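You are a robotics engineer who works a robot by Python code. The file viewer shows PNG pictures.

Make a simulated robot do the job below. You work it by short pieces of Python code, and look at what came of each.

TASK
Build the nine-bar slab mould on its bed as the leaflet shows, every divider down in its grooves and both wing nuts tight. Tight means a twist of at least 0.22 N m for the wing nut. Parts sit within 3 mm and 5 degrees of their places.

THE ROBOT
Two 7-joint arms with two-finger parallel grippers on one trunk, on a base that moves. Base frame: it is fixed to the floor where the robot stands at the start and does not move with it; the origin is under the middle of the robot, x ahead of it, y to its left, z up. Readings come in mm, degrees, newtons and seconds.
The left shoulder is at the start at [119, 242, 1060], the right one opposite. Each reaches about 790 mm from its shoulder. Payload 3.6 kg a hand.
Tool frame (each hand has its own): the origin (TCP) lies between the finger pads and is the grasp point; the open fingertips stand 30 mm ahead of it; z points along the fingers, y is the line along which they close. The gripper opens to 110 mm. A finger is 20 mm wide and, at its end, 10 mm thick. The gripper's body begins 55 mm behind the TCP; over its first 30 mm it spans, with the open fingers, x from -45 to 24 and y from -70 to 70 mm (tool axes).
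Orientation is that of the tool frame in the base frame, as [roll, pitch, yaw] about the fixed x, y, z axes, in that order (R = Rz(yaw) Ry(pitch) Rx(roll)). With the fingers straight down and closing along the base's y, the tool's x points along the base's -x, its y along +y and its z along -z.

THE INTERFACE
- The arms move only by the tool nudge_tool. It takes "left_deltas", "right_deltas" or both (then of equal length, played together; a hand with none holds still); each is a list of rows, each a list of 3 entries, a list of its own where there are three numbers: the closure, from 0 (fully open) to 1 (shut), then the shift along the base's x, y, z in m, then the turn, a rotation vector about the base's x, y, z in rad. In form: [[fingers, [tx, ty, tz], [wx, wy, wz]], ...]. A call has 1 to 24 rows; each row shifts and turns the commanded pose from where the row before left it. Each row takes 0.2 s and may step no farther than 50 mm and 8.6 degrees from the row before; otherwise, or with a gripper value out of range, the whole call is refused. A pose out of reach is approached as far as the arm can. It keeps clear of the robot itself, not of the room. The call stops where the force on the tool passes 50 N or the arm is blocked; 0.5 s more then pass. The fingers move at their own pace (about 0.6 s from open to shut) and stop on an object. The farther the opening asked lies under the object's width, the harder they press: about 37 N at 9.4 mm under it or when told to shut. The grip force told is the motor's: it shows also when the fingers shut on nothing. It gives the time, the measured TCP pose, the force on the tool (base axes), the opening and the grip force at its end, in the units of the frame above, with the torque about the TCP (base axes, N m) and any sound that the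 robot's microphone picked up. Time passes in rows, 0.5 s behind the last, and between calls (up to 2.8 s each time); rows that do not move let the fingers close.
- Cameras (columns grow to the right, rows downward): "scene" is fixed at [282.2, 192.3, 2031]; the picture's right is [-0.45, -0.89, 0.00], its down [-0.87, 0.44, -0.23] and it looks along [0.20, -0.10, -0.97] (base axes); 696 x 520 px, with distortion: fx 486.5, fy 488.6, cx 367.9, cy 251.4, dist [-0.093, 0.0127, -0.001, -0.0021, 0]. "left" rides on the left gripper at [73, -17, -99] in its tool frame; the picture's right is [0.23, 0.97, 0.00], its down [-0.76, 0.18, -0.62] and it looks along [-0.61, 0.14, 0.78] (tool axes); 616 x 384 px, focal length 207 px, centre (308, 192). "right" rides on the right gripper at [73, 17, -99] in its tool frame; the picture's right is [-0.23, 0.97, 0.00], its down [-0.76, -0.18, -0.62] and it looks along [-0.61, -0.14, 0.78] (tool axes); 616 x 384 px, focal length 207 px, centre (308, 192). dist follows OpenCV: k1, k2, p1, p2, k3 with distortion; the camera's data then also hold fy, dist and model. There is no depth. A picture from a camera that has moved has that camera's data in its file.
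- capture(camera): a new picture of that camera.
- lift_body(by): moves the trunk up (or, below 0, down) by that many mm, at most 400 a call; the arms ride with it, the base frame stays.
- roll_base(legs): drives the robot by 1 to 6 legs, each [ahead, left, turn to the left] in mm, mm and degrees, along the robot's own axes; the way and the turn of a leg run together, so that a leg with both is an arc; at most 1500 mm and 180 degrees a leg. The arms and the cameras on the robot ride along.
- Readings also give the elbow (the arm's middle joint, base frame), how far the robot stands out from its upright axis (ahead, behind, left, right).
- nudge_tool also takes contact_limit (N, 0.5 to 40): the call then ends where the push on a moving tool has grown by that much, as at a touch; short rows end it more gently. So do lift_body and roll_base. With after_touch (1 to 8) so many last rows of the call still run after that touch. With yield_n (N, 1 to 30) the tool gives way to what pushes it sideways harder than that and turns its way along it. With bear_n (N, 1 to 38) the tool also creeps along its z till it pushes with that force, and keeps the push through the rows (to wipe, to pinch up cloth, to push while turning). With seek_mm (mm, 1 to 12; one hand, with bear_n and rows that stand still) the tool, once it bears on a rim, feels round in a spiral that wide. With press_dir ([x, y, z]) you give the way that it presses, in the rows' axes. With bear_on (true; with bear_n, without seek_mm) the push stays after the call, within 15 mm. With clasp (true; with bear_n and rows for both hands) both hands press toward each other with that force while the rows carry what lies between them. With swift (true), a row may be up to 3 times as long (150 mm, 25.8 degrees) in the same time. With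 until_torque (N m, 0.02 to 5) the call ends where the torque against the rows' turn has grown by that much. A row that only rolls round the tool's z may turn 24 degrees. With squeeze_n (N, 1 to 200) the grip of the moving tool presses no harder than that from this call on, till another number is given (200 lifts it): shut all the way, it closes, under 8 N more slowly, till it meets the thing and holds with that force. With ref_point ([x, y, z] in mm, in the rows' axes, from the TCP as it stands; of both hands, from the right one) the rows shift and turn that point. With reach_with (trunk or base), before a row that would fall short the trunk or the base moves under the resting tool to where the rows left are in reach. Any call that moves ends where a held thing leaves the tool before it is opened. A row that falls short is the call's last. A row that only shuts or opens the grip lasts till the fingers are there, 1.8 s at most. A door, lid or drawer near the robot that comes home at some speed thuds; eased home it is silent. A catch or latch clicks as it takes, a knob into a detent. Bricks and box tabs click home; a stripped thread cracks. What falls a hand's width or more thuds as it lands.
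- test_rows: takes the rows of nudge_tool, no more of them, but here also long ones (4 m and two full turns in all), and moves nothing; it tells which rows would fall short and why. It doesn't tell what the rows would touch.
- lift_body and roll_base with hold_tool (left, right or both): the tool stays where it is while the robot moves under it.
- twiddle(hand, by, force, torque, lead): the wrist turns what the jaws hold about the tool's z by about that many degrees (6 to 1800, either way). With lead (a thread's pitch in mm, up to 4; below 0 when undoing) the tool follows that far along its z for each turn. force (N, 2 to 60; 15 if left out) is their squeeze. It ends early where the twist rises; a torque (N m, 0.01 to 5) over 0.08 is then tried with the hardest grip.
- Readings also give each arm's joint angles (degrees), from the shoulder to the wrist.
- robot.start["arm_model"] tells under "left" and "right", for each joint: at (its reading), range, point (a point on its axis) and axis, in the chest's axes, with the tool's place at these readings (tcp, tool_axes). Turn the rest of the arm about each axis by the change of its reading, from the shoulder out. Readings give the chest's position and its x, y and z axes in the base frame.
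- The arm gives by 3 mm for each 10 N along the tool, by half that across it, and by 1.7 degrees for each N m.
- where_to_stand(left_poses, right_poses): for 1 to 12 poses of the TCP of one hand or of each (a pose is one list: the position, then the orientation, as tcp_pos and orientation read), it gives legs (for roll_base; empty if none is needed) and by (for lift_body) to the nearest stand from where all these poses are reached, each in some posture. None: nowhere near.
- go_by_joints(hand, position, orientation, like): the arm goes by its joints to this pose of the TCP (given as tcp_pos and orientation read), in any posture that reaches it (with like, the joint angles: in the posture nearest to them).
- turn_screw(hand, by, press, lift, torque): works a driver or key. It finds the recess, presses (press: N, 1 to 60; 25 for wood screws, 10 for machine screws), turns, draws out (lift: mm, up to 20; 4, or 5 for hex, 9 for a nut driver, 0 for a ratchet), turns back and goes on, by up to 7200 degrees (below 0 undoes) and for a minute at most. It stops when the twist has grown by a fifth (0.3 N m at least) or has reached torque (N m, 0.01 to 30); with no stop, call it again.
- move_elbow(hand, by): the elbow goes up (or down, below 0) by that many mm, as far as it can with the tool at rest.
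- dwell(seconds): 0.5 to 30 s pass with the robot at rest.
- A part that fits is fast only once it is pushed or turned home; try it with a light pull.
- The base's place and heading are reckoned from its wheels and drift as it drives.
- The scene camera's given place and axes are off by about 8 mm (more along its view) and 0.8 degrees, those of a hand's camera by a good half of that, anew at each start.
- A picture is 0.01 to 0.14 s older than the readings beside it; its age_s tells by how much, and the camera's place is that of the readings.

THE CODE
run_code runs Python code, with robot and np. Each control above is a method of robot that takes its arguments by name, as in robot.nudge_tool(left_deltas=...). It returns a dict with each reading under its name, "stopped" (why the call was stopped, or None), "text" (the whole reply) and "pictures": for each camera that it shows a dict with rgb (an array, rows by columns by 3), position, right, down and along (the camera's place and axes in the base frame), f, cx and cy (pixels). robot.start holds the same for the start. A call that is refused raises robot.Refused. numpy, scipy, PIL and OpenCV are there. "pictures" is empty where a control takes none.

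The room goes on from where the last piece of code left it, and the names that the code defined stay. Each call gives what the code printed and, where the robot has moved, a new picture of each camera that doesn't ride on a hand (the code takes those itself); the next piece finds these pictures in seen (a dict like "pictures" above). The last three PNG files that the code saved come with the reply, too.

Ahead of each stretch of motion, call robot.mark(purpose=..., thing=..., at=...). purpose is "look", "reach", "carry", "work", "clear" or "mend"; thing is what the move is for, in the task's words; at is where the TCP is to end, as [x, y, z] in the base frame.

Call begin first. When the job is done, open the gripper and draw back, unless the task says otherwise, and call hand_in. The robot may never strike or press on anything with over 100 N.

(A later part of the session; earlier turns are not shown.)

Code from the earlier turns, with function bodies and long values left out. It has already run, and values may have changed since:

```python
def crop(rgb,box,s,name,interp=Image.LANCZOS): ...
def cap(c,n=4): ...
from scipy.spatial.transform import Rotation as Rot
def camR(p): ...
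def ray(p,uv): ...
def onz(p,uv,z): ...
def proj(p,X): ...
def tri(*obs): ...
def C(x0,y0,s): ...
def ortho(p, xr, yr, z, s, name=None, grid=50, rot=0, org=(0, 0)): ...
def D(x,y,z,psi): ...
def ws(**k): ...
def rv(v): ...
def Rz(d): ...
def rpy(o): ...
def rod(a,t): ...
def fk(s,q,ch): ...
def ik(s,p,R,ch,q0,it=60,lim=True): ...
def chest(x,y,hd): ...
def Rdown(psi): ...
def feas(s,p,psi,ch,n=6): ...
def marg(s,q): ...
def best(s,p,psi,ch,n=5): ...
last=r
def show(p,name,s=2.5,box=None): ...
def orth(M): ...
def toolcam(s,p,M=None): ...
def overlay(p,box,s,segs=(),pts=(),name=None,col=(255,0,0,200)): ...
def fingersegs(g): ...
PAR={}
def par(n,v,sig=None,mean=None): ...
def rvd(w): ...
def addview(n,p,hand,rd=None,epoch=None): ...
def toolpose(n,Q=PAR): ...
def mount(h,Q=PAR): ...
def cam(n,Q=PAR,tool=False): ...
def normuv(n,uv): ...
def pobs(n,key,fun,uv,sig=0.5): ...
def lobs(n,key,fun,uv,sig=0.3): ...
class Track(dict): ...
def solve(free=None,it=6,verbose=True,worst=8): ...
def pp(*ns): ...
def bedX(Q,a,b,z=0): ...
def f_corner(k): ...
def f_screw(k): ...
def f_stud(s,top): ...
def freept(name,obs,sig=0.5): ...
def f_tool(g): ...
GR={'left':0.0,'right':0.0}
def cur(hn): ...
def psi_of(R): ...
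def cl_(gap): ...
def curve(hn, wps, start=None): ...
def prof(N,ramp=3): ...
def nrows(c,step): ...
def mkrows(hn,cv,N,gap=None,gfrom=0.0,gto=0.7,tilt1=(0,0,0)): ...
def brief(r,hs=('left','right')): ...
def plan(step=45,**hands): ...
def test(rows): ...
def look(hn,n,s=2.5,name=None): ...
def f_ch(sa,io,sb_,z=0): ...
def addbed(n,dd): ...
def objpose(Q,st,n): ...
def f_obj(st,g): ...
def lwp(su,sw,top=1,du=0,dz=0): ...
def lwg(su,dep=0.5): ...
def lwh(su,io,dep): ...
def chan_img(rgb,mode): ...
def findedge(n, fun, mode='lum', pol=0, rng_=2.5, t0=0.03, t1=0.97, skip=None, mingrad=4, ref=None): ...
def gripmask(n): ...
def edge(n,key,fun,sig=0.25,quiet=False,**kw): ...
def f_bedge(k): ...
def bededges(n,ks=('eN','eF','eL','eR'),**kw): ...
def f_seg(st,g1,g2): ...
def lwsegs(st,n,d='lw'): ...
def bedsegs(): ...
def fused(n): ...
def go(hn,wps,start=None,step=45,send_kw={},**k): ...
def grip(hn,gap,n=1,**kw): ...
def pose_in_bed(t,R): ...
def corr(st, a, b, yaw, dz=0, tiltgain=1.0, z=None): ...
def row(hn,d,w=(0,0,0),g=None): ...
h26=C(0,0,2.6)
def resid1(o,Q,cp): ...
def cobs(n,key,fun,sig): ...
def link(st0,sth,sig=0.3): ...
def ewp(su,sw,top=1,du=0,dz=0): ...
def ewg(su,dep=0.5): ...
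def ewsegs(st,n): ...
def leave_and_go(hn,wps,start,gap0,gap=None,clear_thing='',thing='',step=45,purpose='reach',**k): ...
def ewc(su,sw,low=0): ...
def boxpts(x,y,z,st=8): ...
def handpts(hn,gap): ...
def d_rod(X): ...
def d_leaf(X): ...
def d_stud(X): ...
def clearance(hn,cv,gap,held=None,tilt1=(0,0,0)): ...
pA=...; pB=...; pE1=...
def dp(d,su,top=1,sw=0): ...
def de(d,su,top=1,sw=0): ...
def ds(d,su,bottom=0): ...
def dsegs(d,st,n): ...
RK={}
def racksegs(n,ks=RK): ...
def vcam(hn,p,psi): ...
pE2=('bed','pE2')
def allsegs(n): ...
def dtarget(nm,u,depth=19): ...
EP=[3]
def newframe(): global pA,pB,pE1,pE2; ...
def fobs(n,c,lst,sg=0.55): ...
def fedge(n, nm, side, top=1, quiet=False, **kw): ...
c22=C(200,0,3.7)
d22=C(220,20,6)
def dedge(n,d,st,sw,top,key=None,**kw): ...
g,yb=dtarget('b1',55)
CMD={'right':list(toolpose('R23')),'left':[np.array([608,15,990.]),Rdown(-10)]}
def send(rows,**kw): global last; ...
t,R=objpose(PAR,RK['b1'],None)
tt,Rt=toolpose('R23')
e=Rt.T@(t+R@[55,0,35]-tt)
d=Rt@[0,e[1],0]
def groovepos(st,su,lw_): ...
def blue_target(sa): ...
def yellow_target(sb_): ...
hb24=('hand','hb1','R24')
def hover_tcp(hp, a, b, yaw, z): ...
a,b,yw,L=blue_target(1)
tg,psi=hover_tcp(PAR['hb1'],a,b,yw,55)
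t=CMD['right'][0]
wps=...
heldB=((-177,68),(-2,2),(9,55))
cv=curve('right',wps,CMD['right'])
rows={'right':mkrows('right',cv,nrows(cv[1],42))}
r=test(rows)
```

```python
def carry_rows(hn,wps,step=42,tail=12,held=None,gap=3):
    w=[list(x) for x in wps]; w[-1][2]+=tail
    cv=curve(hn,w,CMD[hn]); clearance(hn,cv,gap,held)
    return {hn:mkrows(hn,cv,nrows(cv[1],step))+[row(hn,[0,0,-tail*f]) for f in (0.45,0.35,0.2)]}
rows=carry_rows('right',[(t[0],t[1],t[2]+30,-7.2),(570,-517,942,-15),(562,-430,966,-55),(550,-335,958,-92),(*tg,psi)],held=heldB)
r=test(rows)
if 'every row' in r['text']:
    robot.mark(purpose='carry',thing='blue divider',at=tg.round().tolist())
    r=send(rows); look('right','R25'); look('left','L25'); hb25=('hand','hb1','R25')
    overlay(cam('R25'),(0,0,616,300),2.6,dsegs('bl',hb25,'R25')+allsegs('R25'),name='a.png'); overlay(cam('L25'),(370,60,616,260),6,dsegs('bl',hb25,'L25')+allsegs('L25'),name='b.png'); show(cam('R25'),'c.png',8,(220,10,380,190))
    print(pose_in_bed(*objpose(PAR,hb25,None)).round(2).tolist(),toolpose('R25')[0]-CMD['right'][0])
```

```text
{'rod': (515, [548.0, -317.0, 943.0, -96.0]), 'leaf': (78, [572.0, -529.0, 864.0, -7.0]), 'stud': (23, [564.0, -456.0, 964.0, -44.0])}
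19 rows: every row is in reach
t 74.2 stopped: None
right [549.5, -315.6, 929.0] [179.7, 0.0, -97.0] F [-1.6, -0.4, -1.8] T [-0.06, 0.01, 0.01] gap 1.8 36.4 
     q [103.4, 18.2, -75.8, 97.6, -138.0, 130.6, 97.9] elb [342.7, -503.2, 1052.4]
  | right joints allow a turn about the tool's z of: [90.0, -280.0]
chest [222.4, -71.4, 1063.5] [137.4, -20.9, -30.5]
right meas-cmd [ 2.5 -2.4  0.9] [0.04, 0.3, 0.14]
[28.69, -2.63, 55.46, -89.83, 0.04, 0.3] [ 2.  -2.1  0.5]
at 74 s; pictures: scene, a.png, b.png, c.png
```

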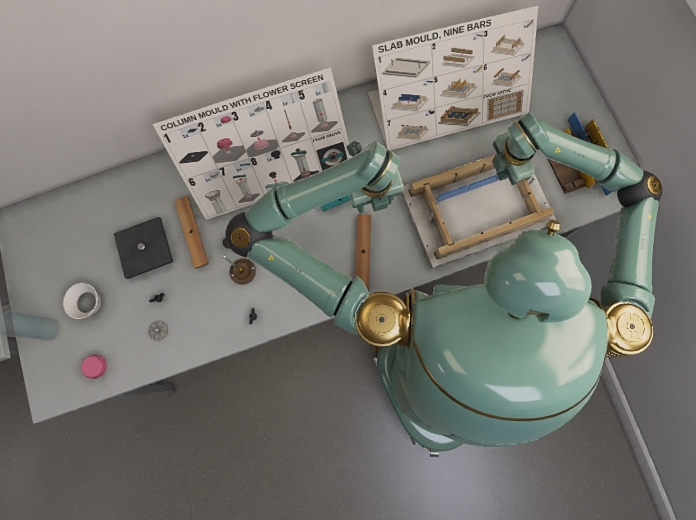

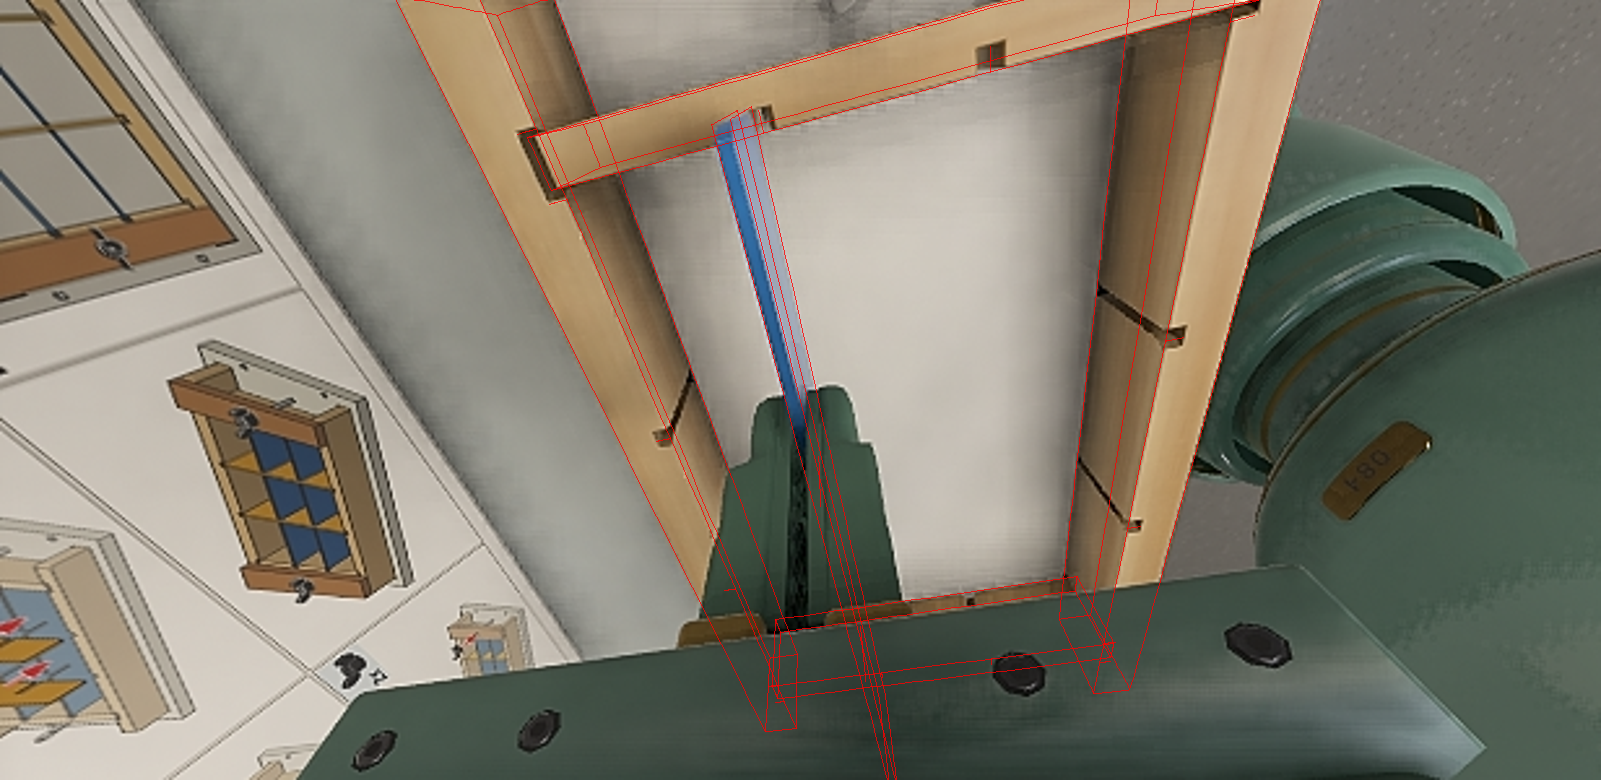

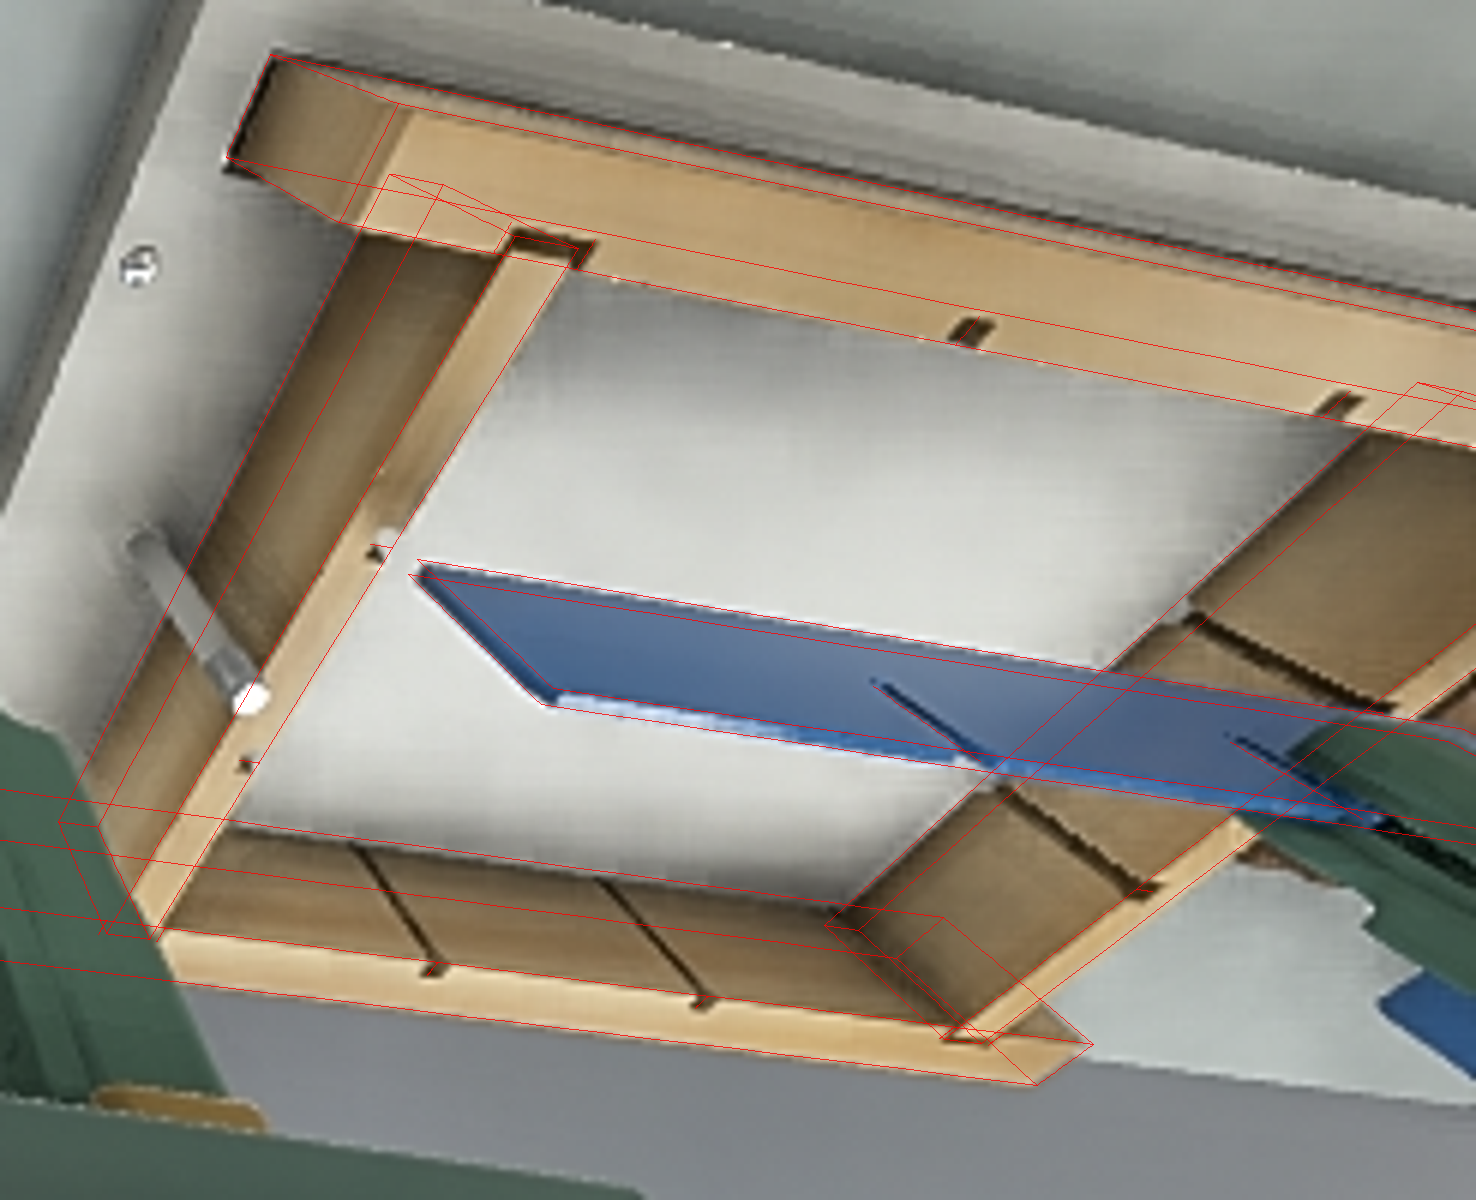

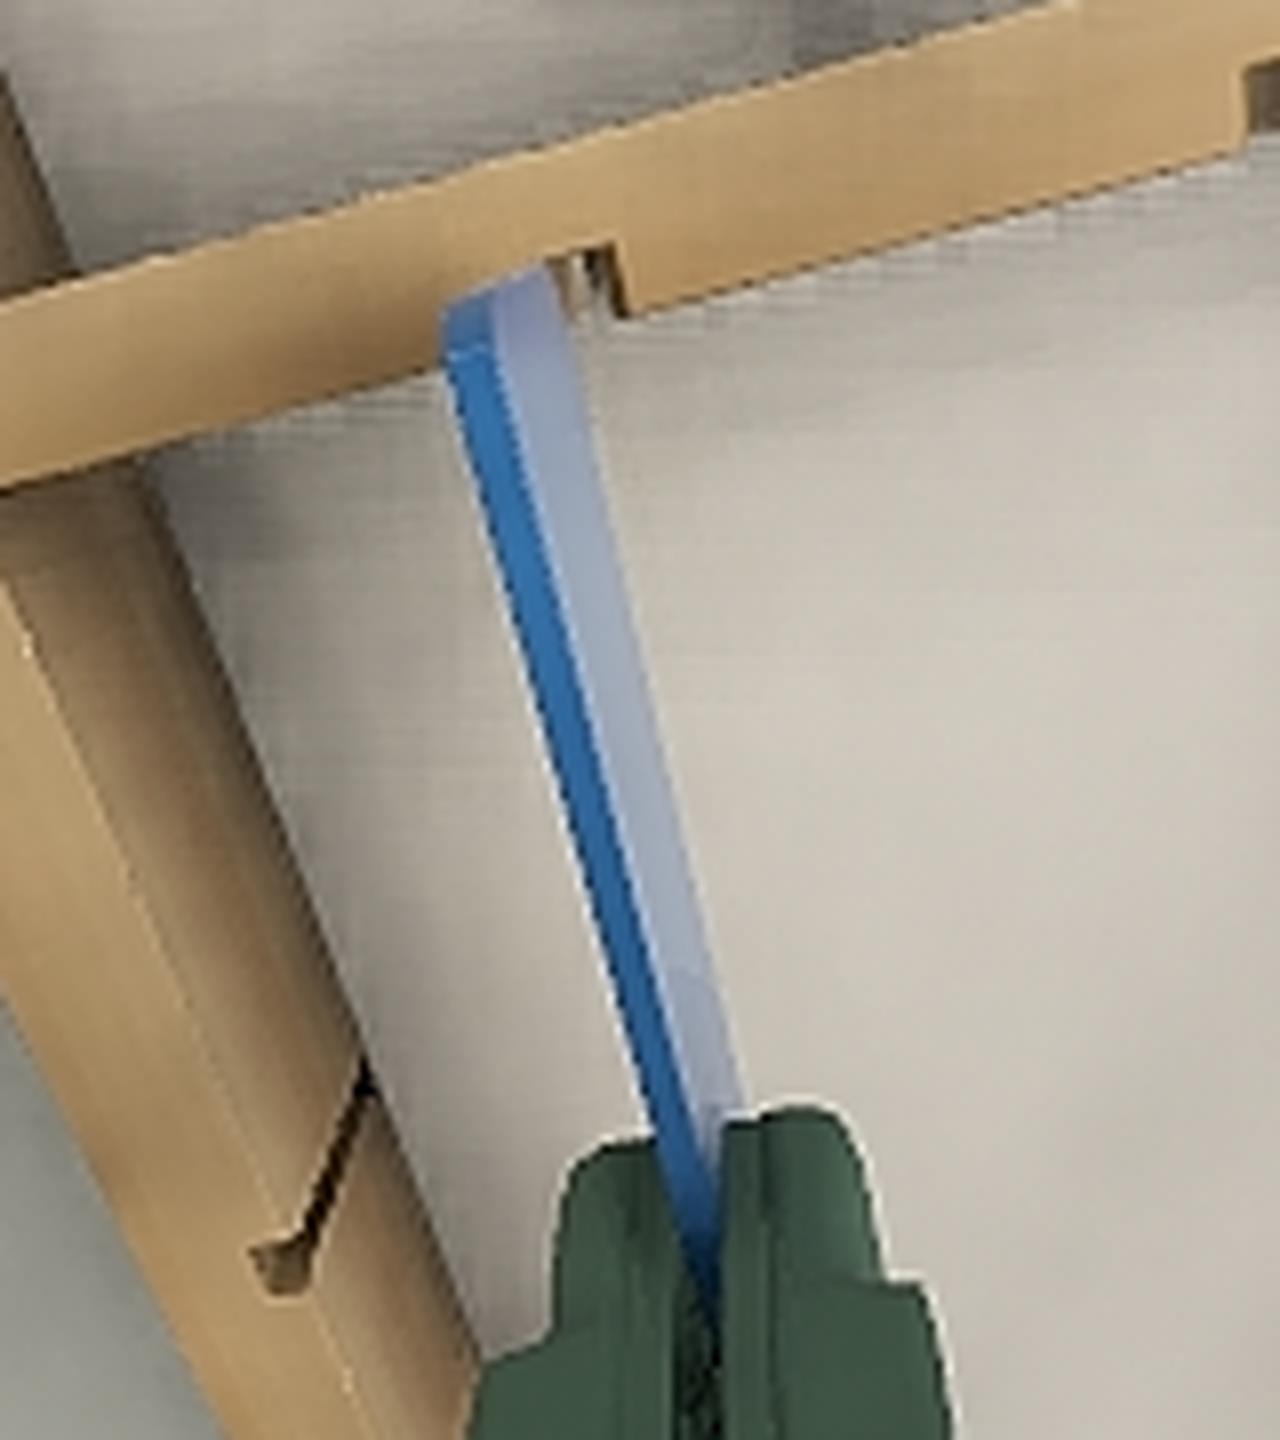

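```python
c25=C(370,60,6); d25=C(220,10,8)
def side_view(n):
    bededges(n,('eF','eL')); fedge(n,'B',-1,t0=0.17,t1=0.75,quiet=True); fedge(n,'A',1,t0=0.05,t1=0.8,quiet=True); fedge(n,'E1',1,0,t0=0.55,t1=0.85,sig=0.4,quiet=True)
side_view('L25'); addbed('L25',dict(sFL=c25(139,266),tL=c25(249,697)))
fobs('L25',c25,[('B',-1,(971,331)),('B',1,(1338,404)),('A',1,(434,968)),('A',-1,(704,1001)),('E2',1,(1143,890))])
fobs('R25',h26,[('E2',1,(991,56)),('A',-1,(1175,336)),('A',1,(1134,525))]); fobs('R25',d25,[('B',1,(280,1268))])
fedge('R25','E2',-1,t0=0.08,t1=0.92); fedge('R25','E2',1,t0=0.08,t1=0.6); fedge('R25','A',1,t0=0.1,t1=0.7); fedge('R25','B',1,t0=0.5,t1=0.95)
pobs('R25','b1e',f_obj(hb25,lambda Q:(Q['bl'][0]-Q['dch'][0],0,Q['bl'][2])),d25(472,351),0.6)
pobs('R25','b1e2',f_obj(hb25,lambda Q:(Q['bl'][0],0,Q['bl'][2]-Q['dch'][0])),d25(466,305),0.6)
dedge('R25','bl',hb25,1,1,t0=0.8,t1=0.97); dedge('R25','bl',hb25,-1,0,t0=0.76,t1=0.94,sig=0.4)
dedge('L25','bl',hb25,1,0,t0=0.03,t1=0.5); dedge('L25','bl',hb25,-1,1,t0=0.2,t1=0.33,sig=0.5)
edge('L25','b1end',f_seg(hb25,de('bl',-1,0,-1),de('bl',-1,1,-1)),mode='blue',ref=np.array([0,-1.,0]),t0=0.12,t1=0.88,sig=0.4)
pobs('L25','b1s',f_obj(hb25,lambda Q:(-Q['bl'][3],Q['bl'][1],Q['bl'][2]-Q['bl'][4])),c25(880,683),0.8)
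solve(worst=5); pp('hb1','bl','dch','v_R25',pE1[1],pE2[1]); print(pose_in_bed(*objpose(PAR,hb25,None)).round(2).tolist(),np.round(blue_target(1),2).tolist())
overlay(cam('R25'),(260,25,320,75),20,dsegs('bl',hb25,'R25')+allsegs('R25'),name='a.png')
```

```text
L25 eF pts 283/285 sd 0.20 off [0.15, 0.04]
L25 eL pts 157/226 sd 0.20 off [0.18, 0.18]
R25 E2_-1_1 pts 296/338 sd 0.20 off [-0.31, -0.0]
R25 E2_1_1 pts 209/209 sd 0.20 off [-0.53, -0.43]
R25 A_1_1 pts 186/316 sd 0.20 off [-0.52, 0.0]
R25 B_1_1 pts 274/274 sd 0.20 off [0.04, -0.06]
R25 hb1_1_1 pts 123/123 sd 0.20 off [0.37, 0.21]
R25 hb1_-1_0 pts 96/96 sd 0.20 off [-0.39, -0.49]
L25 hb1_1_0 pts 125/125 sd 0.20 off [0.73, 0.37]
L25 hb1_-1_1 pts 37/39 sd 0.20 off [-0.04, -0.12]
L25 b1end pts 34/34 sd 0.20 off [-0.41, -0.18]
n 1123 rms z 0.58
   ('L1', 'tip2') [-0.87, -1.98]
   ('L22', 'cFL') [1.02, 0.29]
   ('R22', 'E1g1') [-0.56, 1.39]
   ('L15', 'Ag1') [0.13, 1.44]
   ('L15', 'bR') [-0.98, -1.28]
hb1 [-53.77, -0.04, 53.57, -0.02, 0.01, -0.21] +- [0.45, 0.17, 0.99, 0.09, 0.21, 0.4]
bl [121.06, 1.52, 43.56, 39.34, 23.03] +- [0.28, 0.09, 0.65, 0.17, 0.49]
dch [2.0] +- [0.25]
v_R25 [0.07, 0.17, 0.03, 0.02, 0.0, 0.0] +- [0.23, 0.25, 0.26, 0.05, 0.05, 0.04]
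pE1_4 [-0.56, 122.44, 0.15, -0.07, 0.14, 0.01] +- [0.41, 0.28, 0.17, 0.19, 0.38, 0.09]
pE2_4 [-0.78, -124.11, 0.15, 179.95, -0.25, -0.02] +- [0.28, 0.33, 0.16, 0.08, 0.42, 0.09]
[28.79, -2.25, 56.12, -89.79, 0.22, 0.28] [26.87, -0.82, -90.06, 244.07]
at 74 s; pictures: a.png
```

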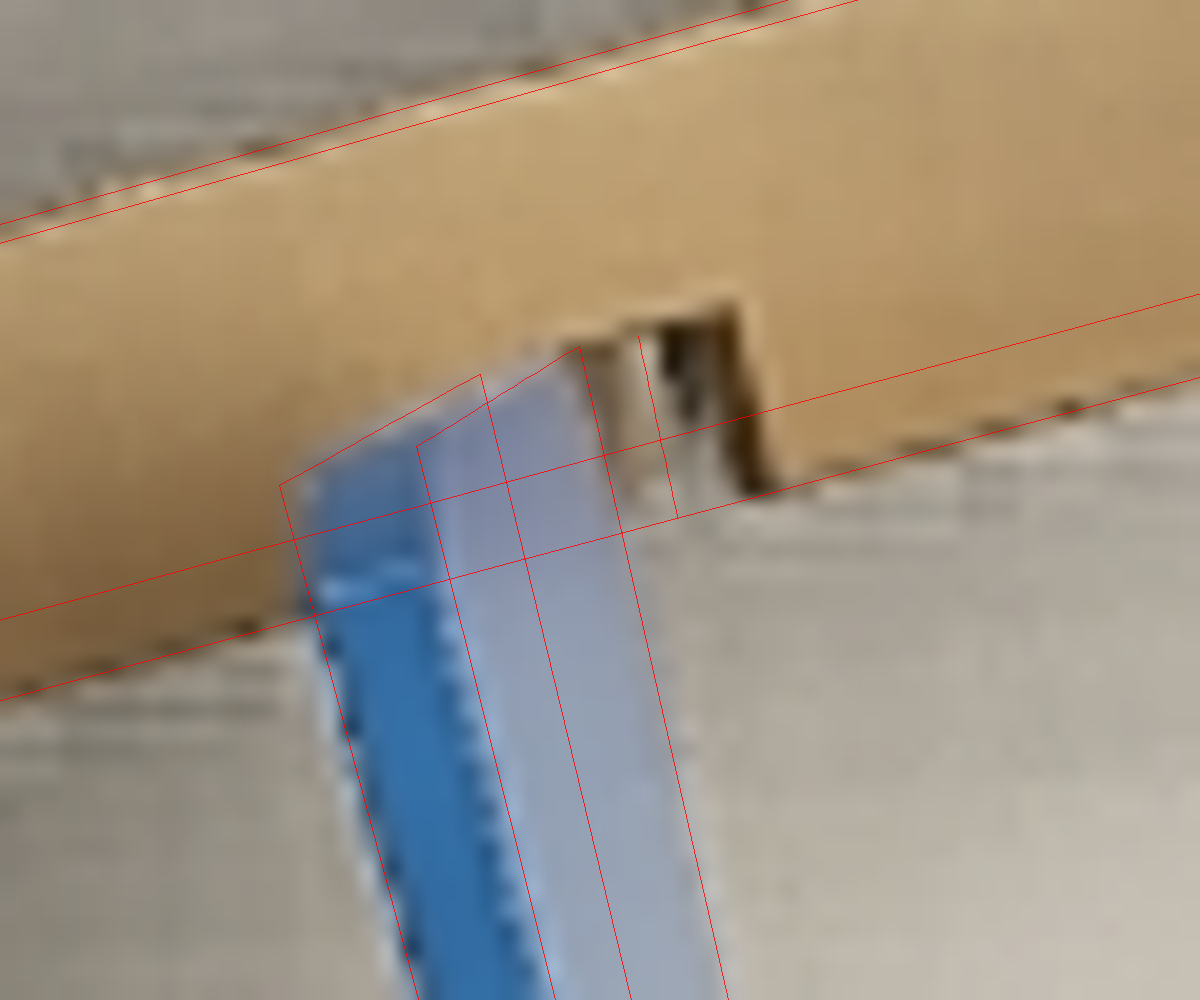

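```python
a,b,yw,L=blue_target(1)
d,w=corr(hb25,a,b,yw,z=48); d[:2]*=0.6; w*=0.6; print(d,np.degrees(w).round(2).tolist())
r=send({'right':[row('right',d*0.6,w*0.6),row('right',d*0.4,w*0.4)]})
def refit_blue(k,hp,sa):
    n='R%d'%k; look('right',n); look('left','L%d'%k); st=('hand',hp,n)
    fedge(n,'E2',-1,t0=0.08,t1=0.92,quiet=True); fedge(n,'A',1,t0=0.1,t1=0.7,quiet=True); fedge(n,'B',1,t0=0.5,t1=0.95,quiet=True); fedge(n,'E2',1,t0=0.08,t1=0.6,quiet=True)
    dedge(n,'bl',st,1,1,t0=0.8,t1=0.97,quiet=True)
    m='L%d'%k; bededges(m,('eF','eL'),quiet=True); fedge(m,'B',-1,t0=0.17,t1=0.75,quiet=True); fedge(m,'A',1,t0=0.05,t1=0.8,quiet=True); dedge(m,'bl',st,1,0,t0=0.03,t1=0.45)
    solve(verbose=False,it=3); print(pose_in_bed(*objpose(PAR,st,None)).round(2).tolist(),np.round(blue_target(sa),2).tolist(),toolpose(n)[0]-CMD['right'][0]); return st
st=refit_blue(26,'hb1',1)
overlay(cam('R26'),(260,25,320,75),14,dsegs('bl',st,'R26')+allsegs('R26'),name='a.png'); overlay(cam('L26'),(410,130,490,200),12,dsegs('bl',st,'L26')+allsegs('L26'),name='b.png')
```

```text
[-1.3  1.2 -7.9] [-0.15, -0.15, -0.16]
t 75.0 stopped: None
right [548.2, -314.0, 920.7] [179.6, -0.1, -97.4] F [1.1, 0.4, -0.3] T [-0.02, 0.02, 0.0] gap 1.8 37.2 
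     q [102.3, 18.2, -76.0, 98.1, -138.6, 130.0, 99.0] elb [346.0, -504.4, 1045.7]
  | right joints allow a turn about the tool's z of: [90.0, -280.0]
chest [222.3, -71.4, 1063.5] [137.4, -20.9, -30.5]
right meas-cmd [ 2.5 -1.9  0.5] [0.1, 0.56, -0.11]
L26 hb1_1_0 pts 109/109 sd 0.20 off [0.3, 0.17]
[28.29, -0.85, 47.77, -90.24, 0.19, 0.36] [26.86, -0.83, -90.06, 244.09] [ 2.8 -1.5  0.2]
at 75 s; pictures: scene, a.png, b.png
```

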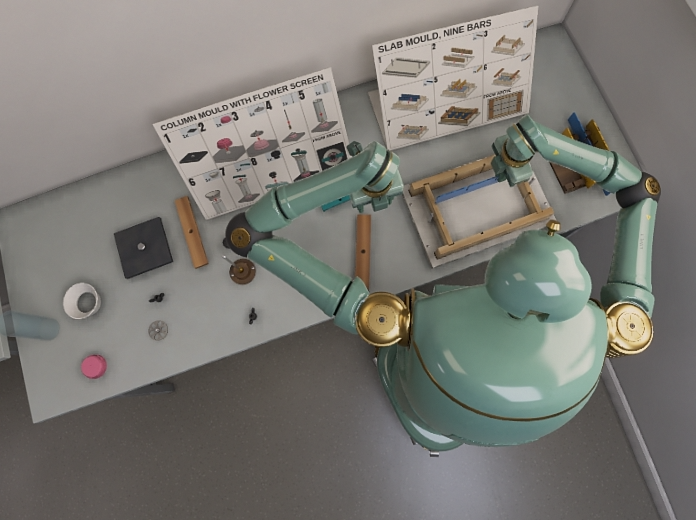

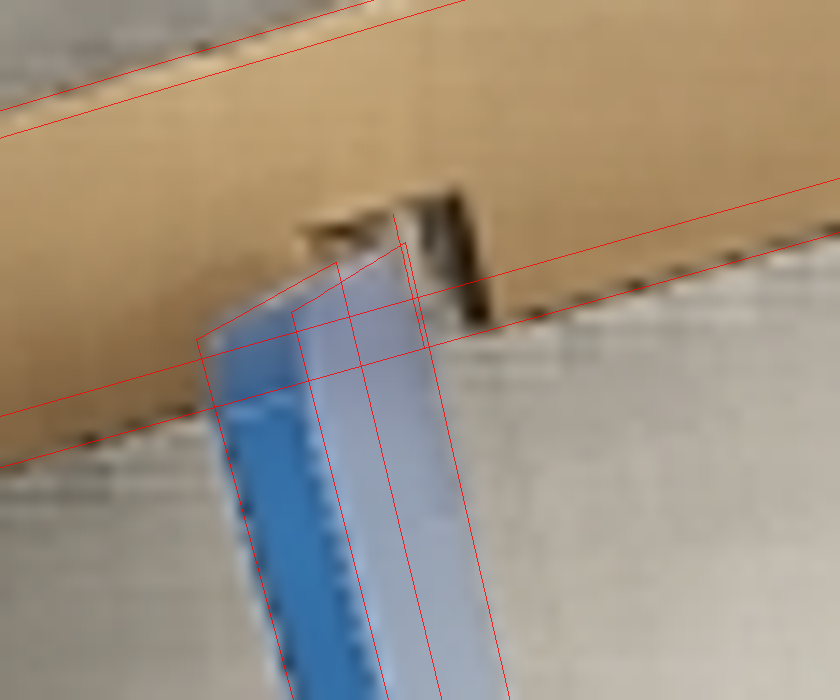

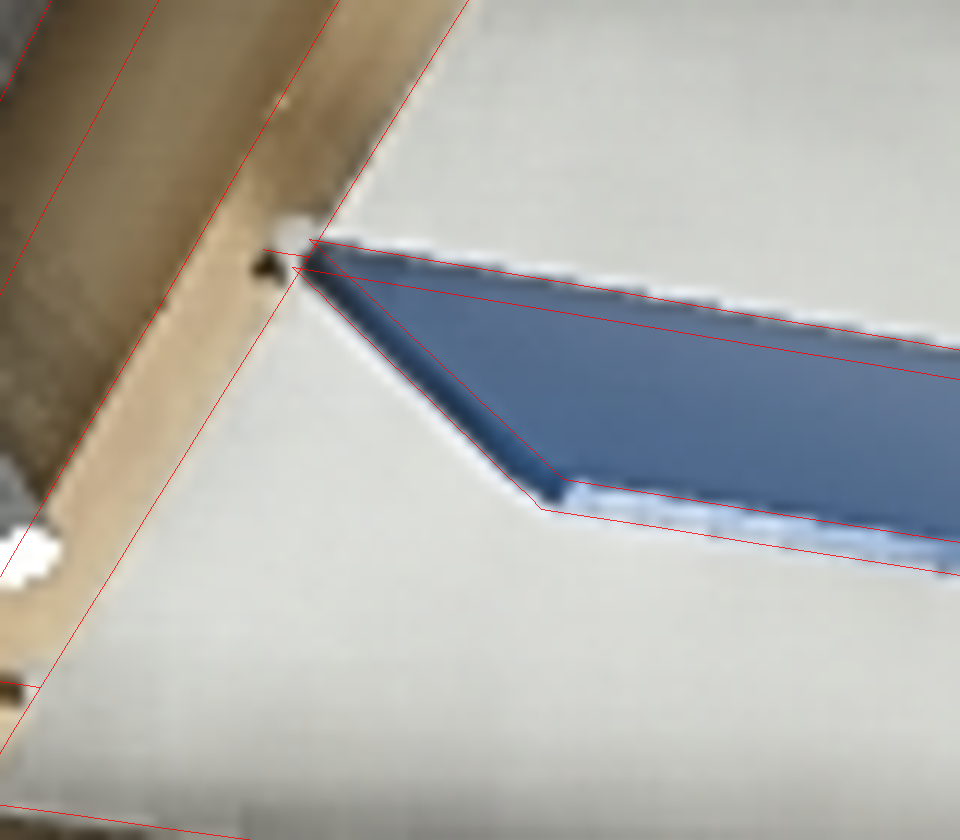

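```python
a,b,yw,L=blue_target(1); pb=pose_in_bed(*objpose(PAR,st,None))
d=Rz(PAR['bed'][3])@np.array([(a-pb[0])*0.8,(b-pb[1])*0.8,-2.0])
robot.mark(purpose='carry',thing='blue divider',at=[547,-314,873])
z0=last['right_tcp_pos'][2]
r=send({'right':[row('right',d,(0,0,np.radians(0.08)))]+[row('right',[0,0,-2.5])]*3+[row('right',[0,0,-5])]*6+[row('right',[0,0,-3])]*4},contact_limit=8)
print('sank',z0-last['right_tcp_pos'][2])
look('right','R27'); look('left','L27'); st=('hand','hb1','R27')
print(pose_in_bed(*objpose(PAR,st,None)).round(2).tolist())
show(cam('R27'),'a.png',8,(220,10,380,190)); show(cam('L27'),'b.png',6,(370,60,616,260))
```

```text
t 78.5 stopped: stopped in row 14 (right hand): the force on the tool changed by as much as was asked; the commanded pose now lies on the row's line, as far along as the tool got
right [546.9, -312.8, 874.5] [179.9, -0.1, -97.1] F [1.4, -1.1, 0.1] T [-0.1, -0.01, 0.04] gap 1.8 36.7 
     q [96.8, 18.9, -77.6, 99.7, -141.5, 125.5, 101.6] elb [338.3, -505.9, 1017.4]
  | right joints allow a turn about the tool's z of: [80.0, -290.0]
  | stopped in row 14 (right hand): the force on the tool changed by as much as was asked; the commanded pose now lies on the row's line, as far along as the tool got
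chest [222.4, -71.3, 1063.4] [137.4, -20.9, -30.5]
right meas-cmd [ 2.4 -0.9  0. ] [0.06, 0.26, 0.12]
sank 46.200000000000045
[26.48, -0.06, 1.94, -89.97, 0.12, 0.04]
at 78 s; pictures: scene, a.png, b.png
```

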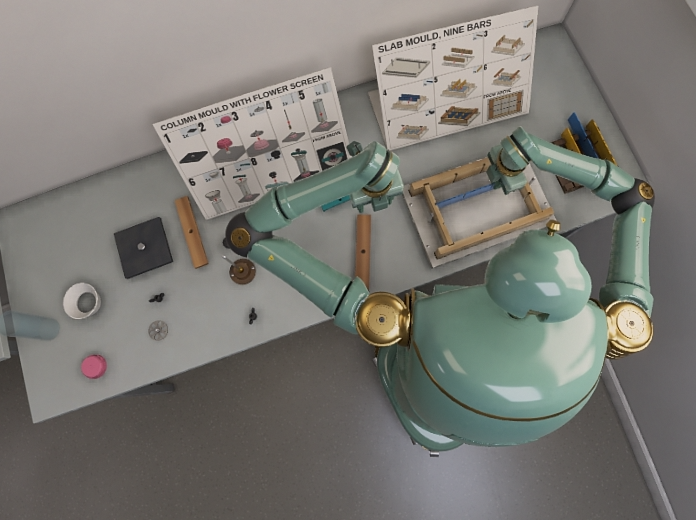

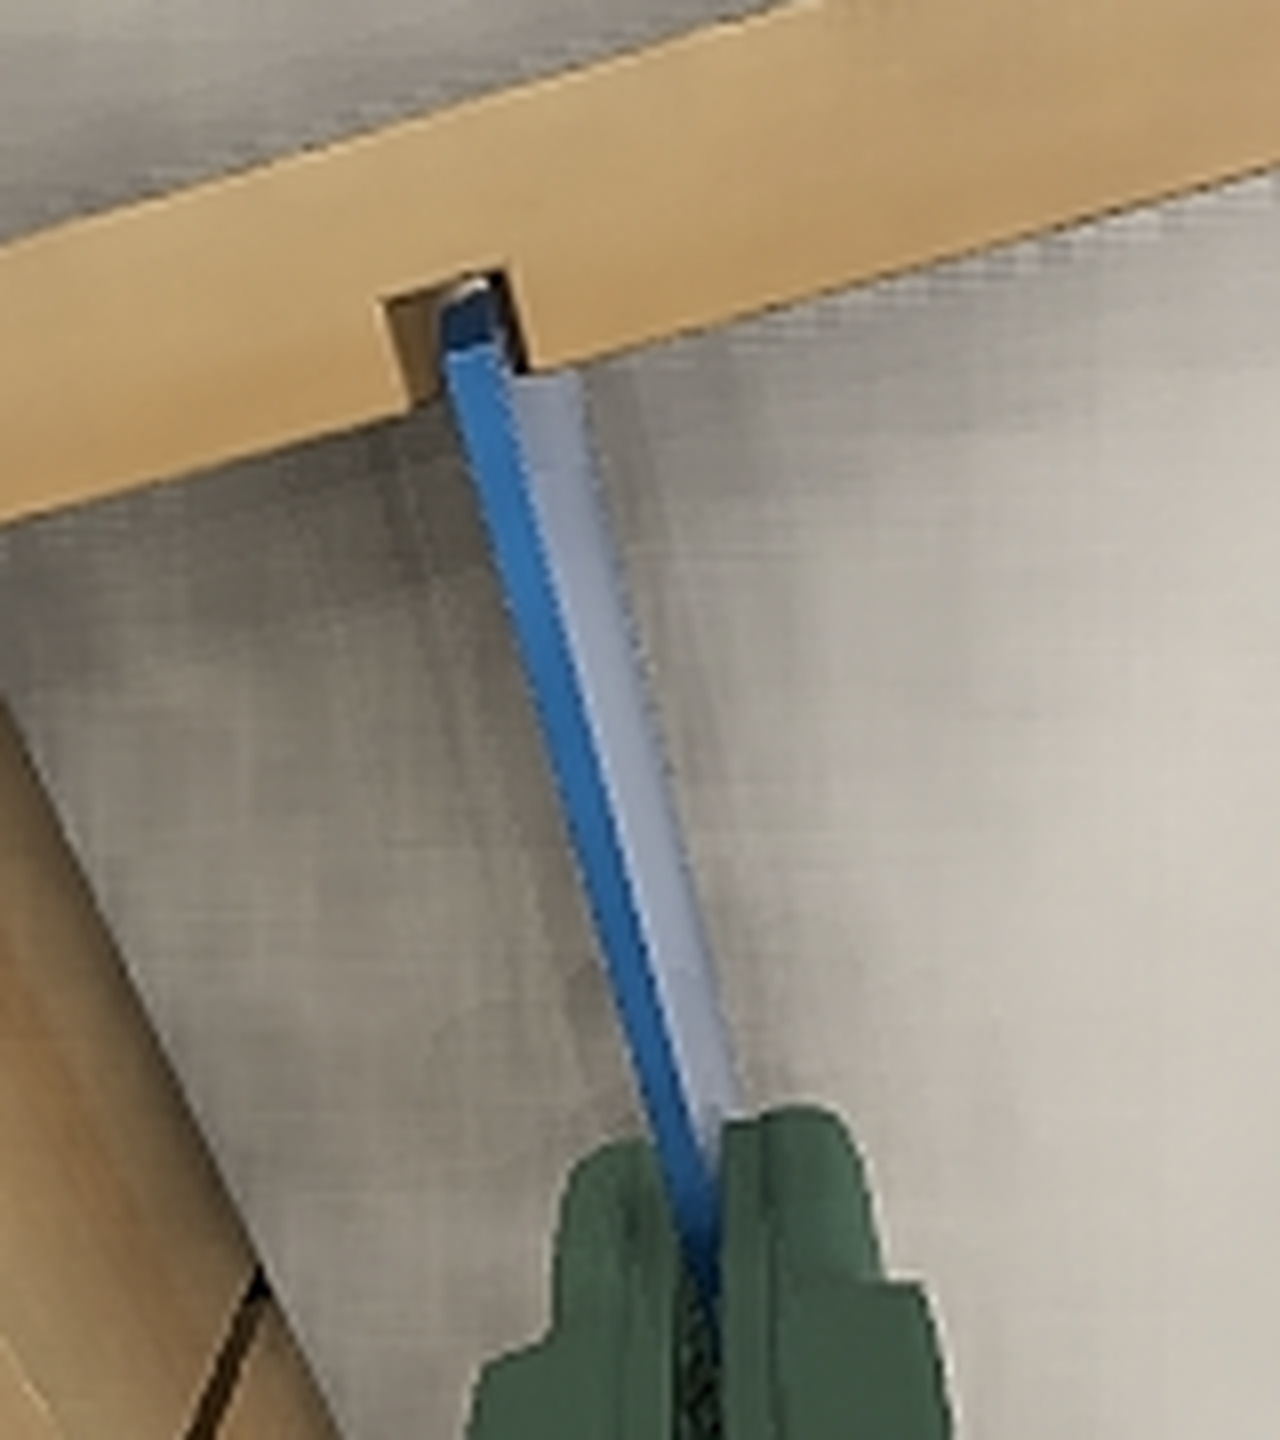

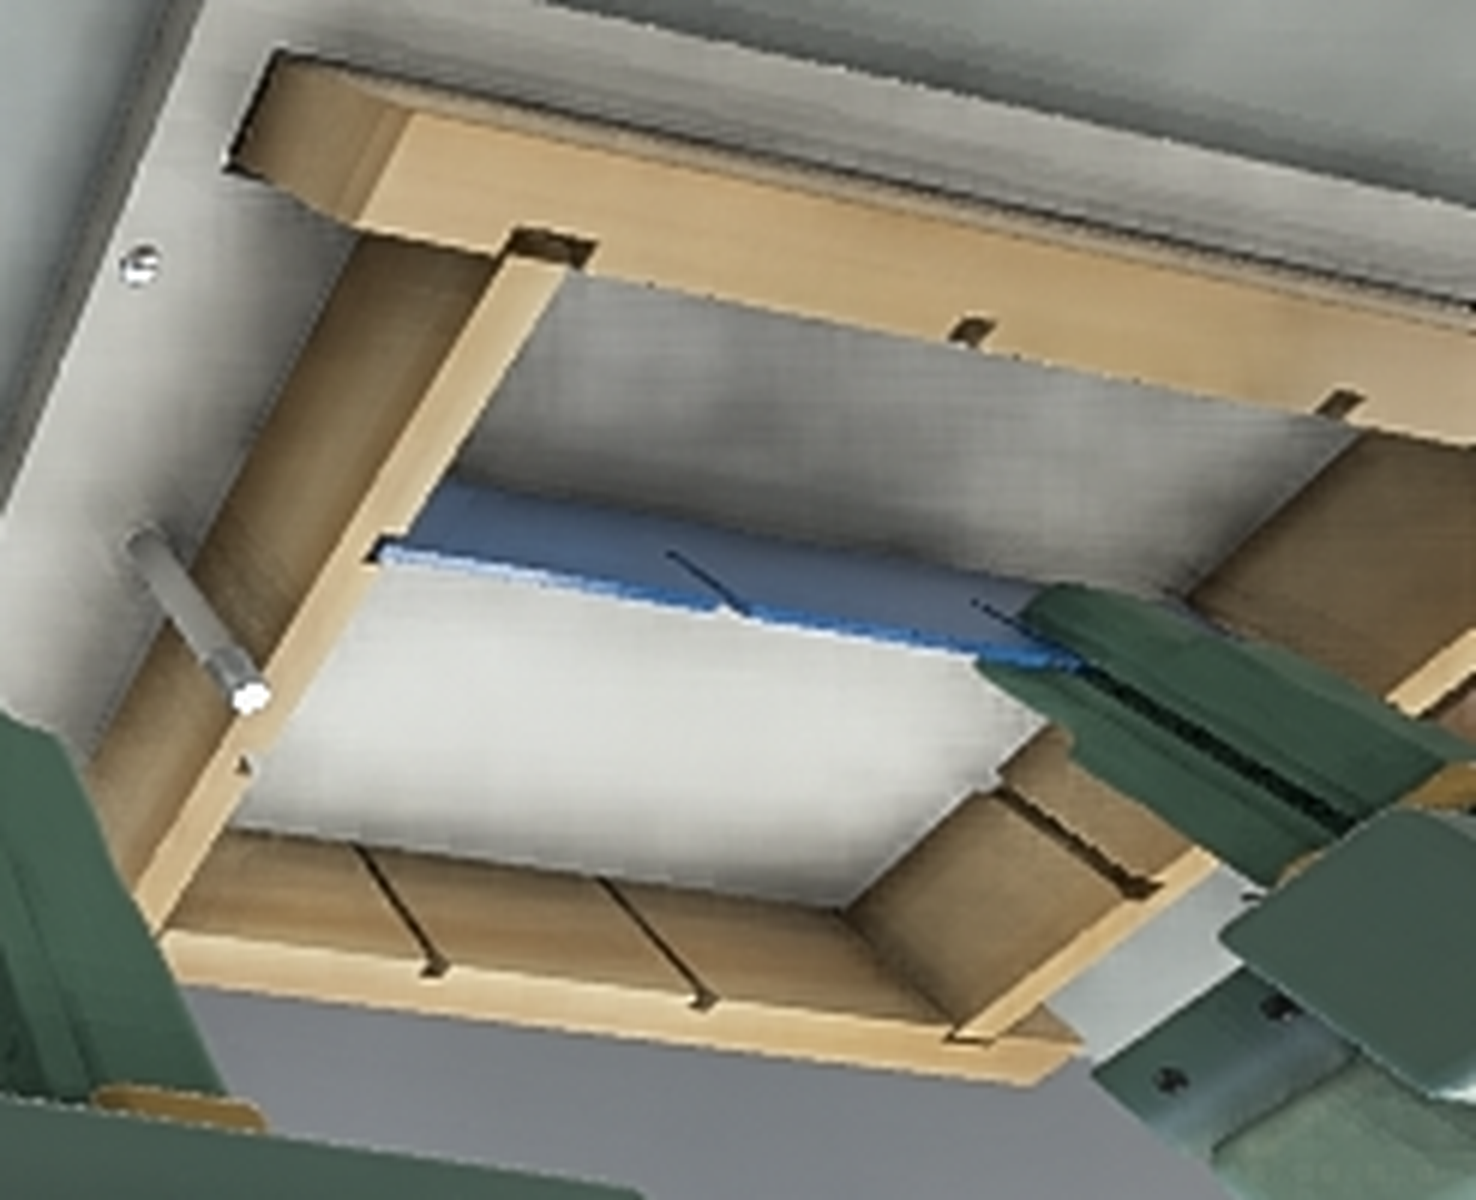

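```python
def fetch(nm,u,k,clear_thing,thing,via):
    g,yb=dtarget(nm,u); t0=CMD['right'][0]; s0=psi_of(CMD['right'][1])
    gg=GR['right']; GR['right']=cl_(18)
    cv=curve('right',[(t0[0],t0[1],915,s0)]+via+[(g[0],g[1],915,yb),(g[0],g[1],g[2]+14,yb)],CMD['right']); clearance('right',cv,20)
    rows=[row('right',[0,0,0])]+mkrows('right',cv,nrows(cv[1],42))+[row('right',[0,0,-14*f]) for f in (0.45,0.35,0.2)]; GR['right']=gg
    r=test({'right':rows})
    if 'every row' not in r['text']: return
    robot.mark(purpose='clear',thing=clear_thing,at=[round(t0[0]),round(t0[1]),915]); r=send({'right':rows[:1]})
    robot.mark(purpose='reach',thing=thing,at=g.round().tolist()); r=send({'right':rows[1:]})
    n='R%d'%k; look('right',n); look('left','L%d'%k); d='bl' if nm[0]=='b' else 'ye'
    dedge(n,d,RK[nm],1,1,t0=0.6 if d=='bl' else 0.35,t1=0.97,rng_=4)
    solve(verbose=False,it=3); t,R=objpose(PAR,RK[nm],None); tt,Rt=toolpose(n); e=Rt.T@(t+R@[u,0,35]-tt); print('in tool',e,psi_of(Rt)-psi_of(R))
    overlay(cam(n),(220,20,420,260),6,racksegs(n,[nm]),name='a.png'); return e,Rt,psi_of(R)-psi_of(Rt)
res=fetch('b2',55,28,'blue divider','second blue divider',[(552,-400,945,-72),(561,-560,940,-20)])
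show(cam('L28'),'b.png',6,(370,60,616,260))
```

```text
{'rod': (629, [545.0, -312.0, 874.0, -97.0]), 'leaf': (152, [564.0, -608.0, 885.0, -7.0]), 'stud': (35, [552.0, -399.0, 945.0, -72.0])}
21 rows: every row is in reach
t 79.0 stopped: None
right [546.5, -312.8, 873.8] [179.9, -0.1, -97.1] F [0.7, -1.6, 0.1] T [0.02, 0.01, 0.03] gap 17.7 0.0 
     q [96.7, 18.9, -77.7, 99.8, -141.5, 125.5, 101.7] elb [338.3, -505.9, 1017.4]
  | right joints allow a turn about the tool's z of: [80.0, -290.0]
chest [222.3, -71.3, 1063.5] [137.4, -20.9, -30.5]
right meas-cmd [ 2.  -0.9 -0.7] [0.06, 0.26, 0.12]
t 83.3 stopped: None
right [565.2, -608.3, 866.5] [179.6, 0.0, -7.3] F [-0.5, 0.3, 0.5] T [-0.01, 0.0, 0.01] gap 17.7 0.2 
     q [108.9, 33.0, -96.6, 59.3, -119.0, 105.3, -30.5] elb [279.3, -555.8, 1067.3]
  | right joints allow a turn about the tool's z of: [220.0, -140.0]
chest [222.3, -71.4, 1063.5] [137.4, -20.9, -30.5]
right meas-cmd [ 1.2 -0.4  1. ] [-0.4, 0.05, -0.18]
R28 r_b2_1_1 pts 193/206 sd 0.20 off [-0.05, 0.06]
in tool [-0.7 -0.4 20. ] -0.18401544933148806
at 83 s; pictures: scene, a.png, b.png
```

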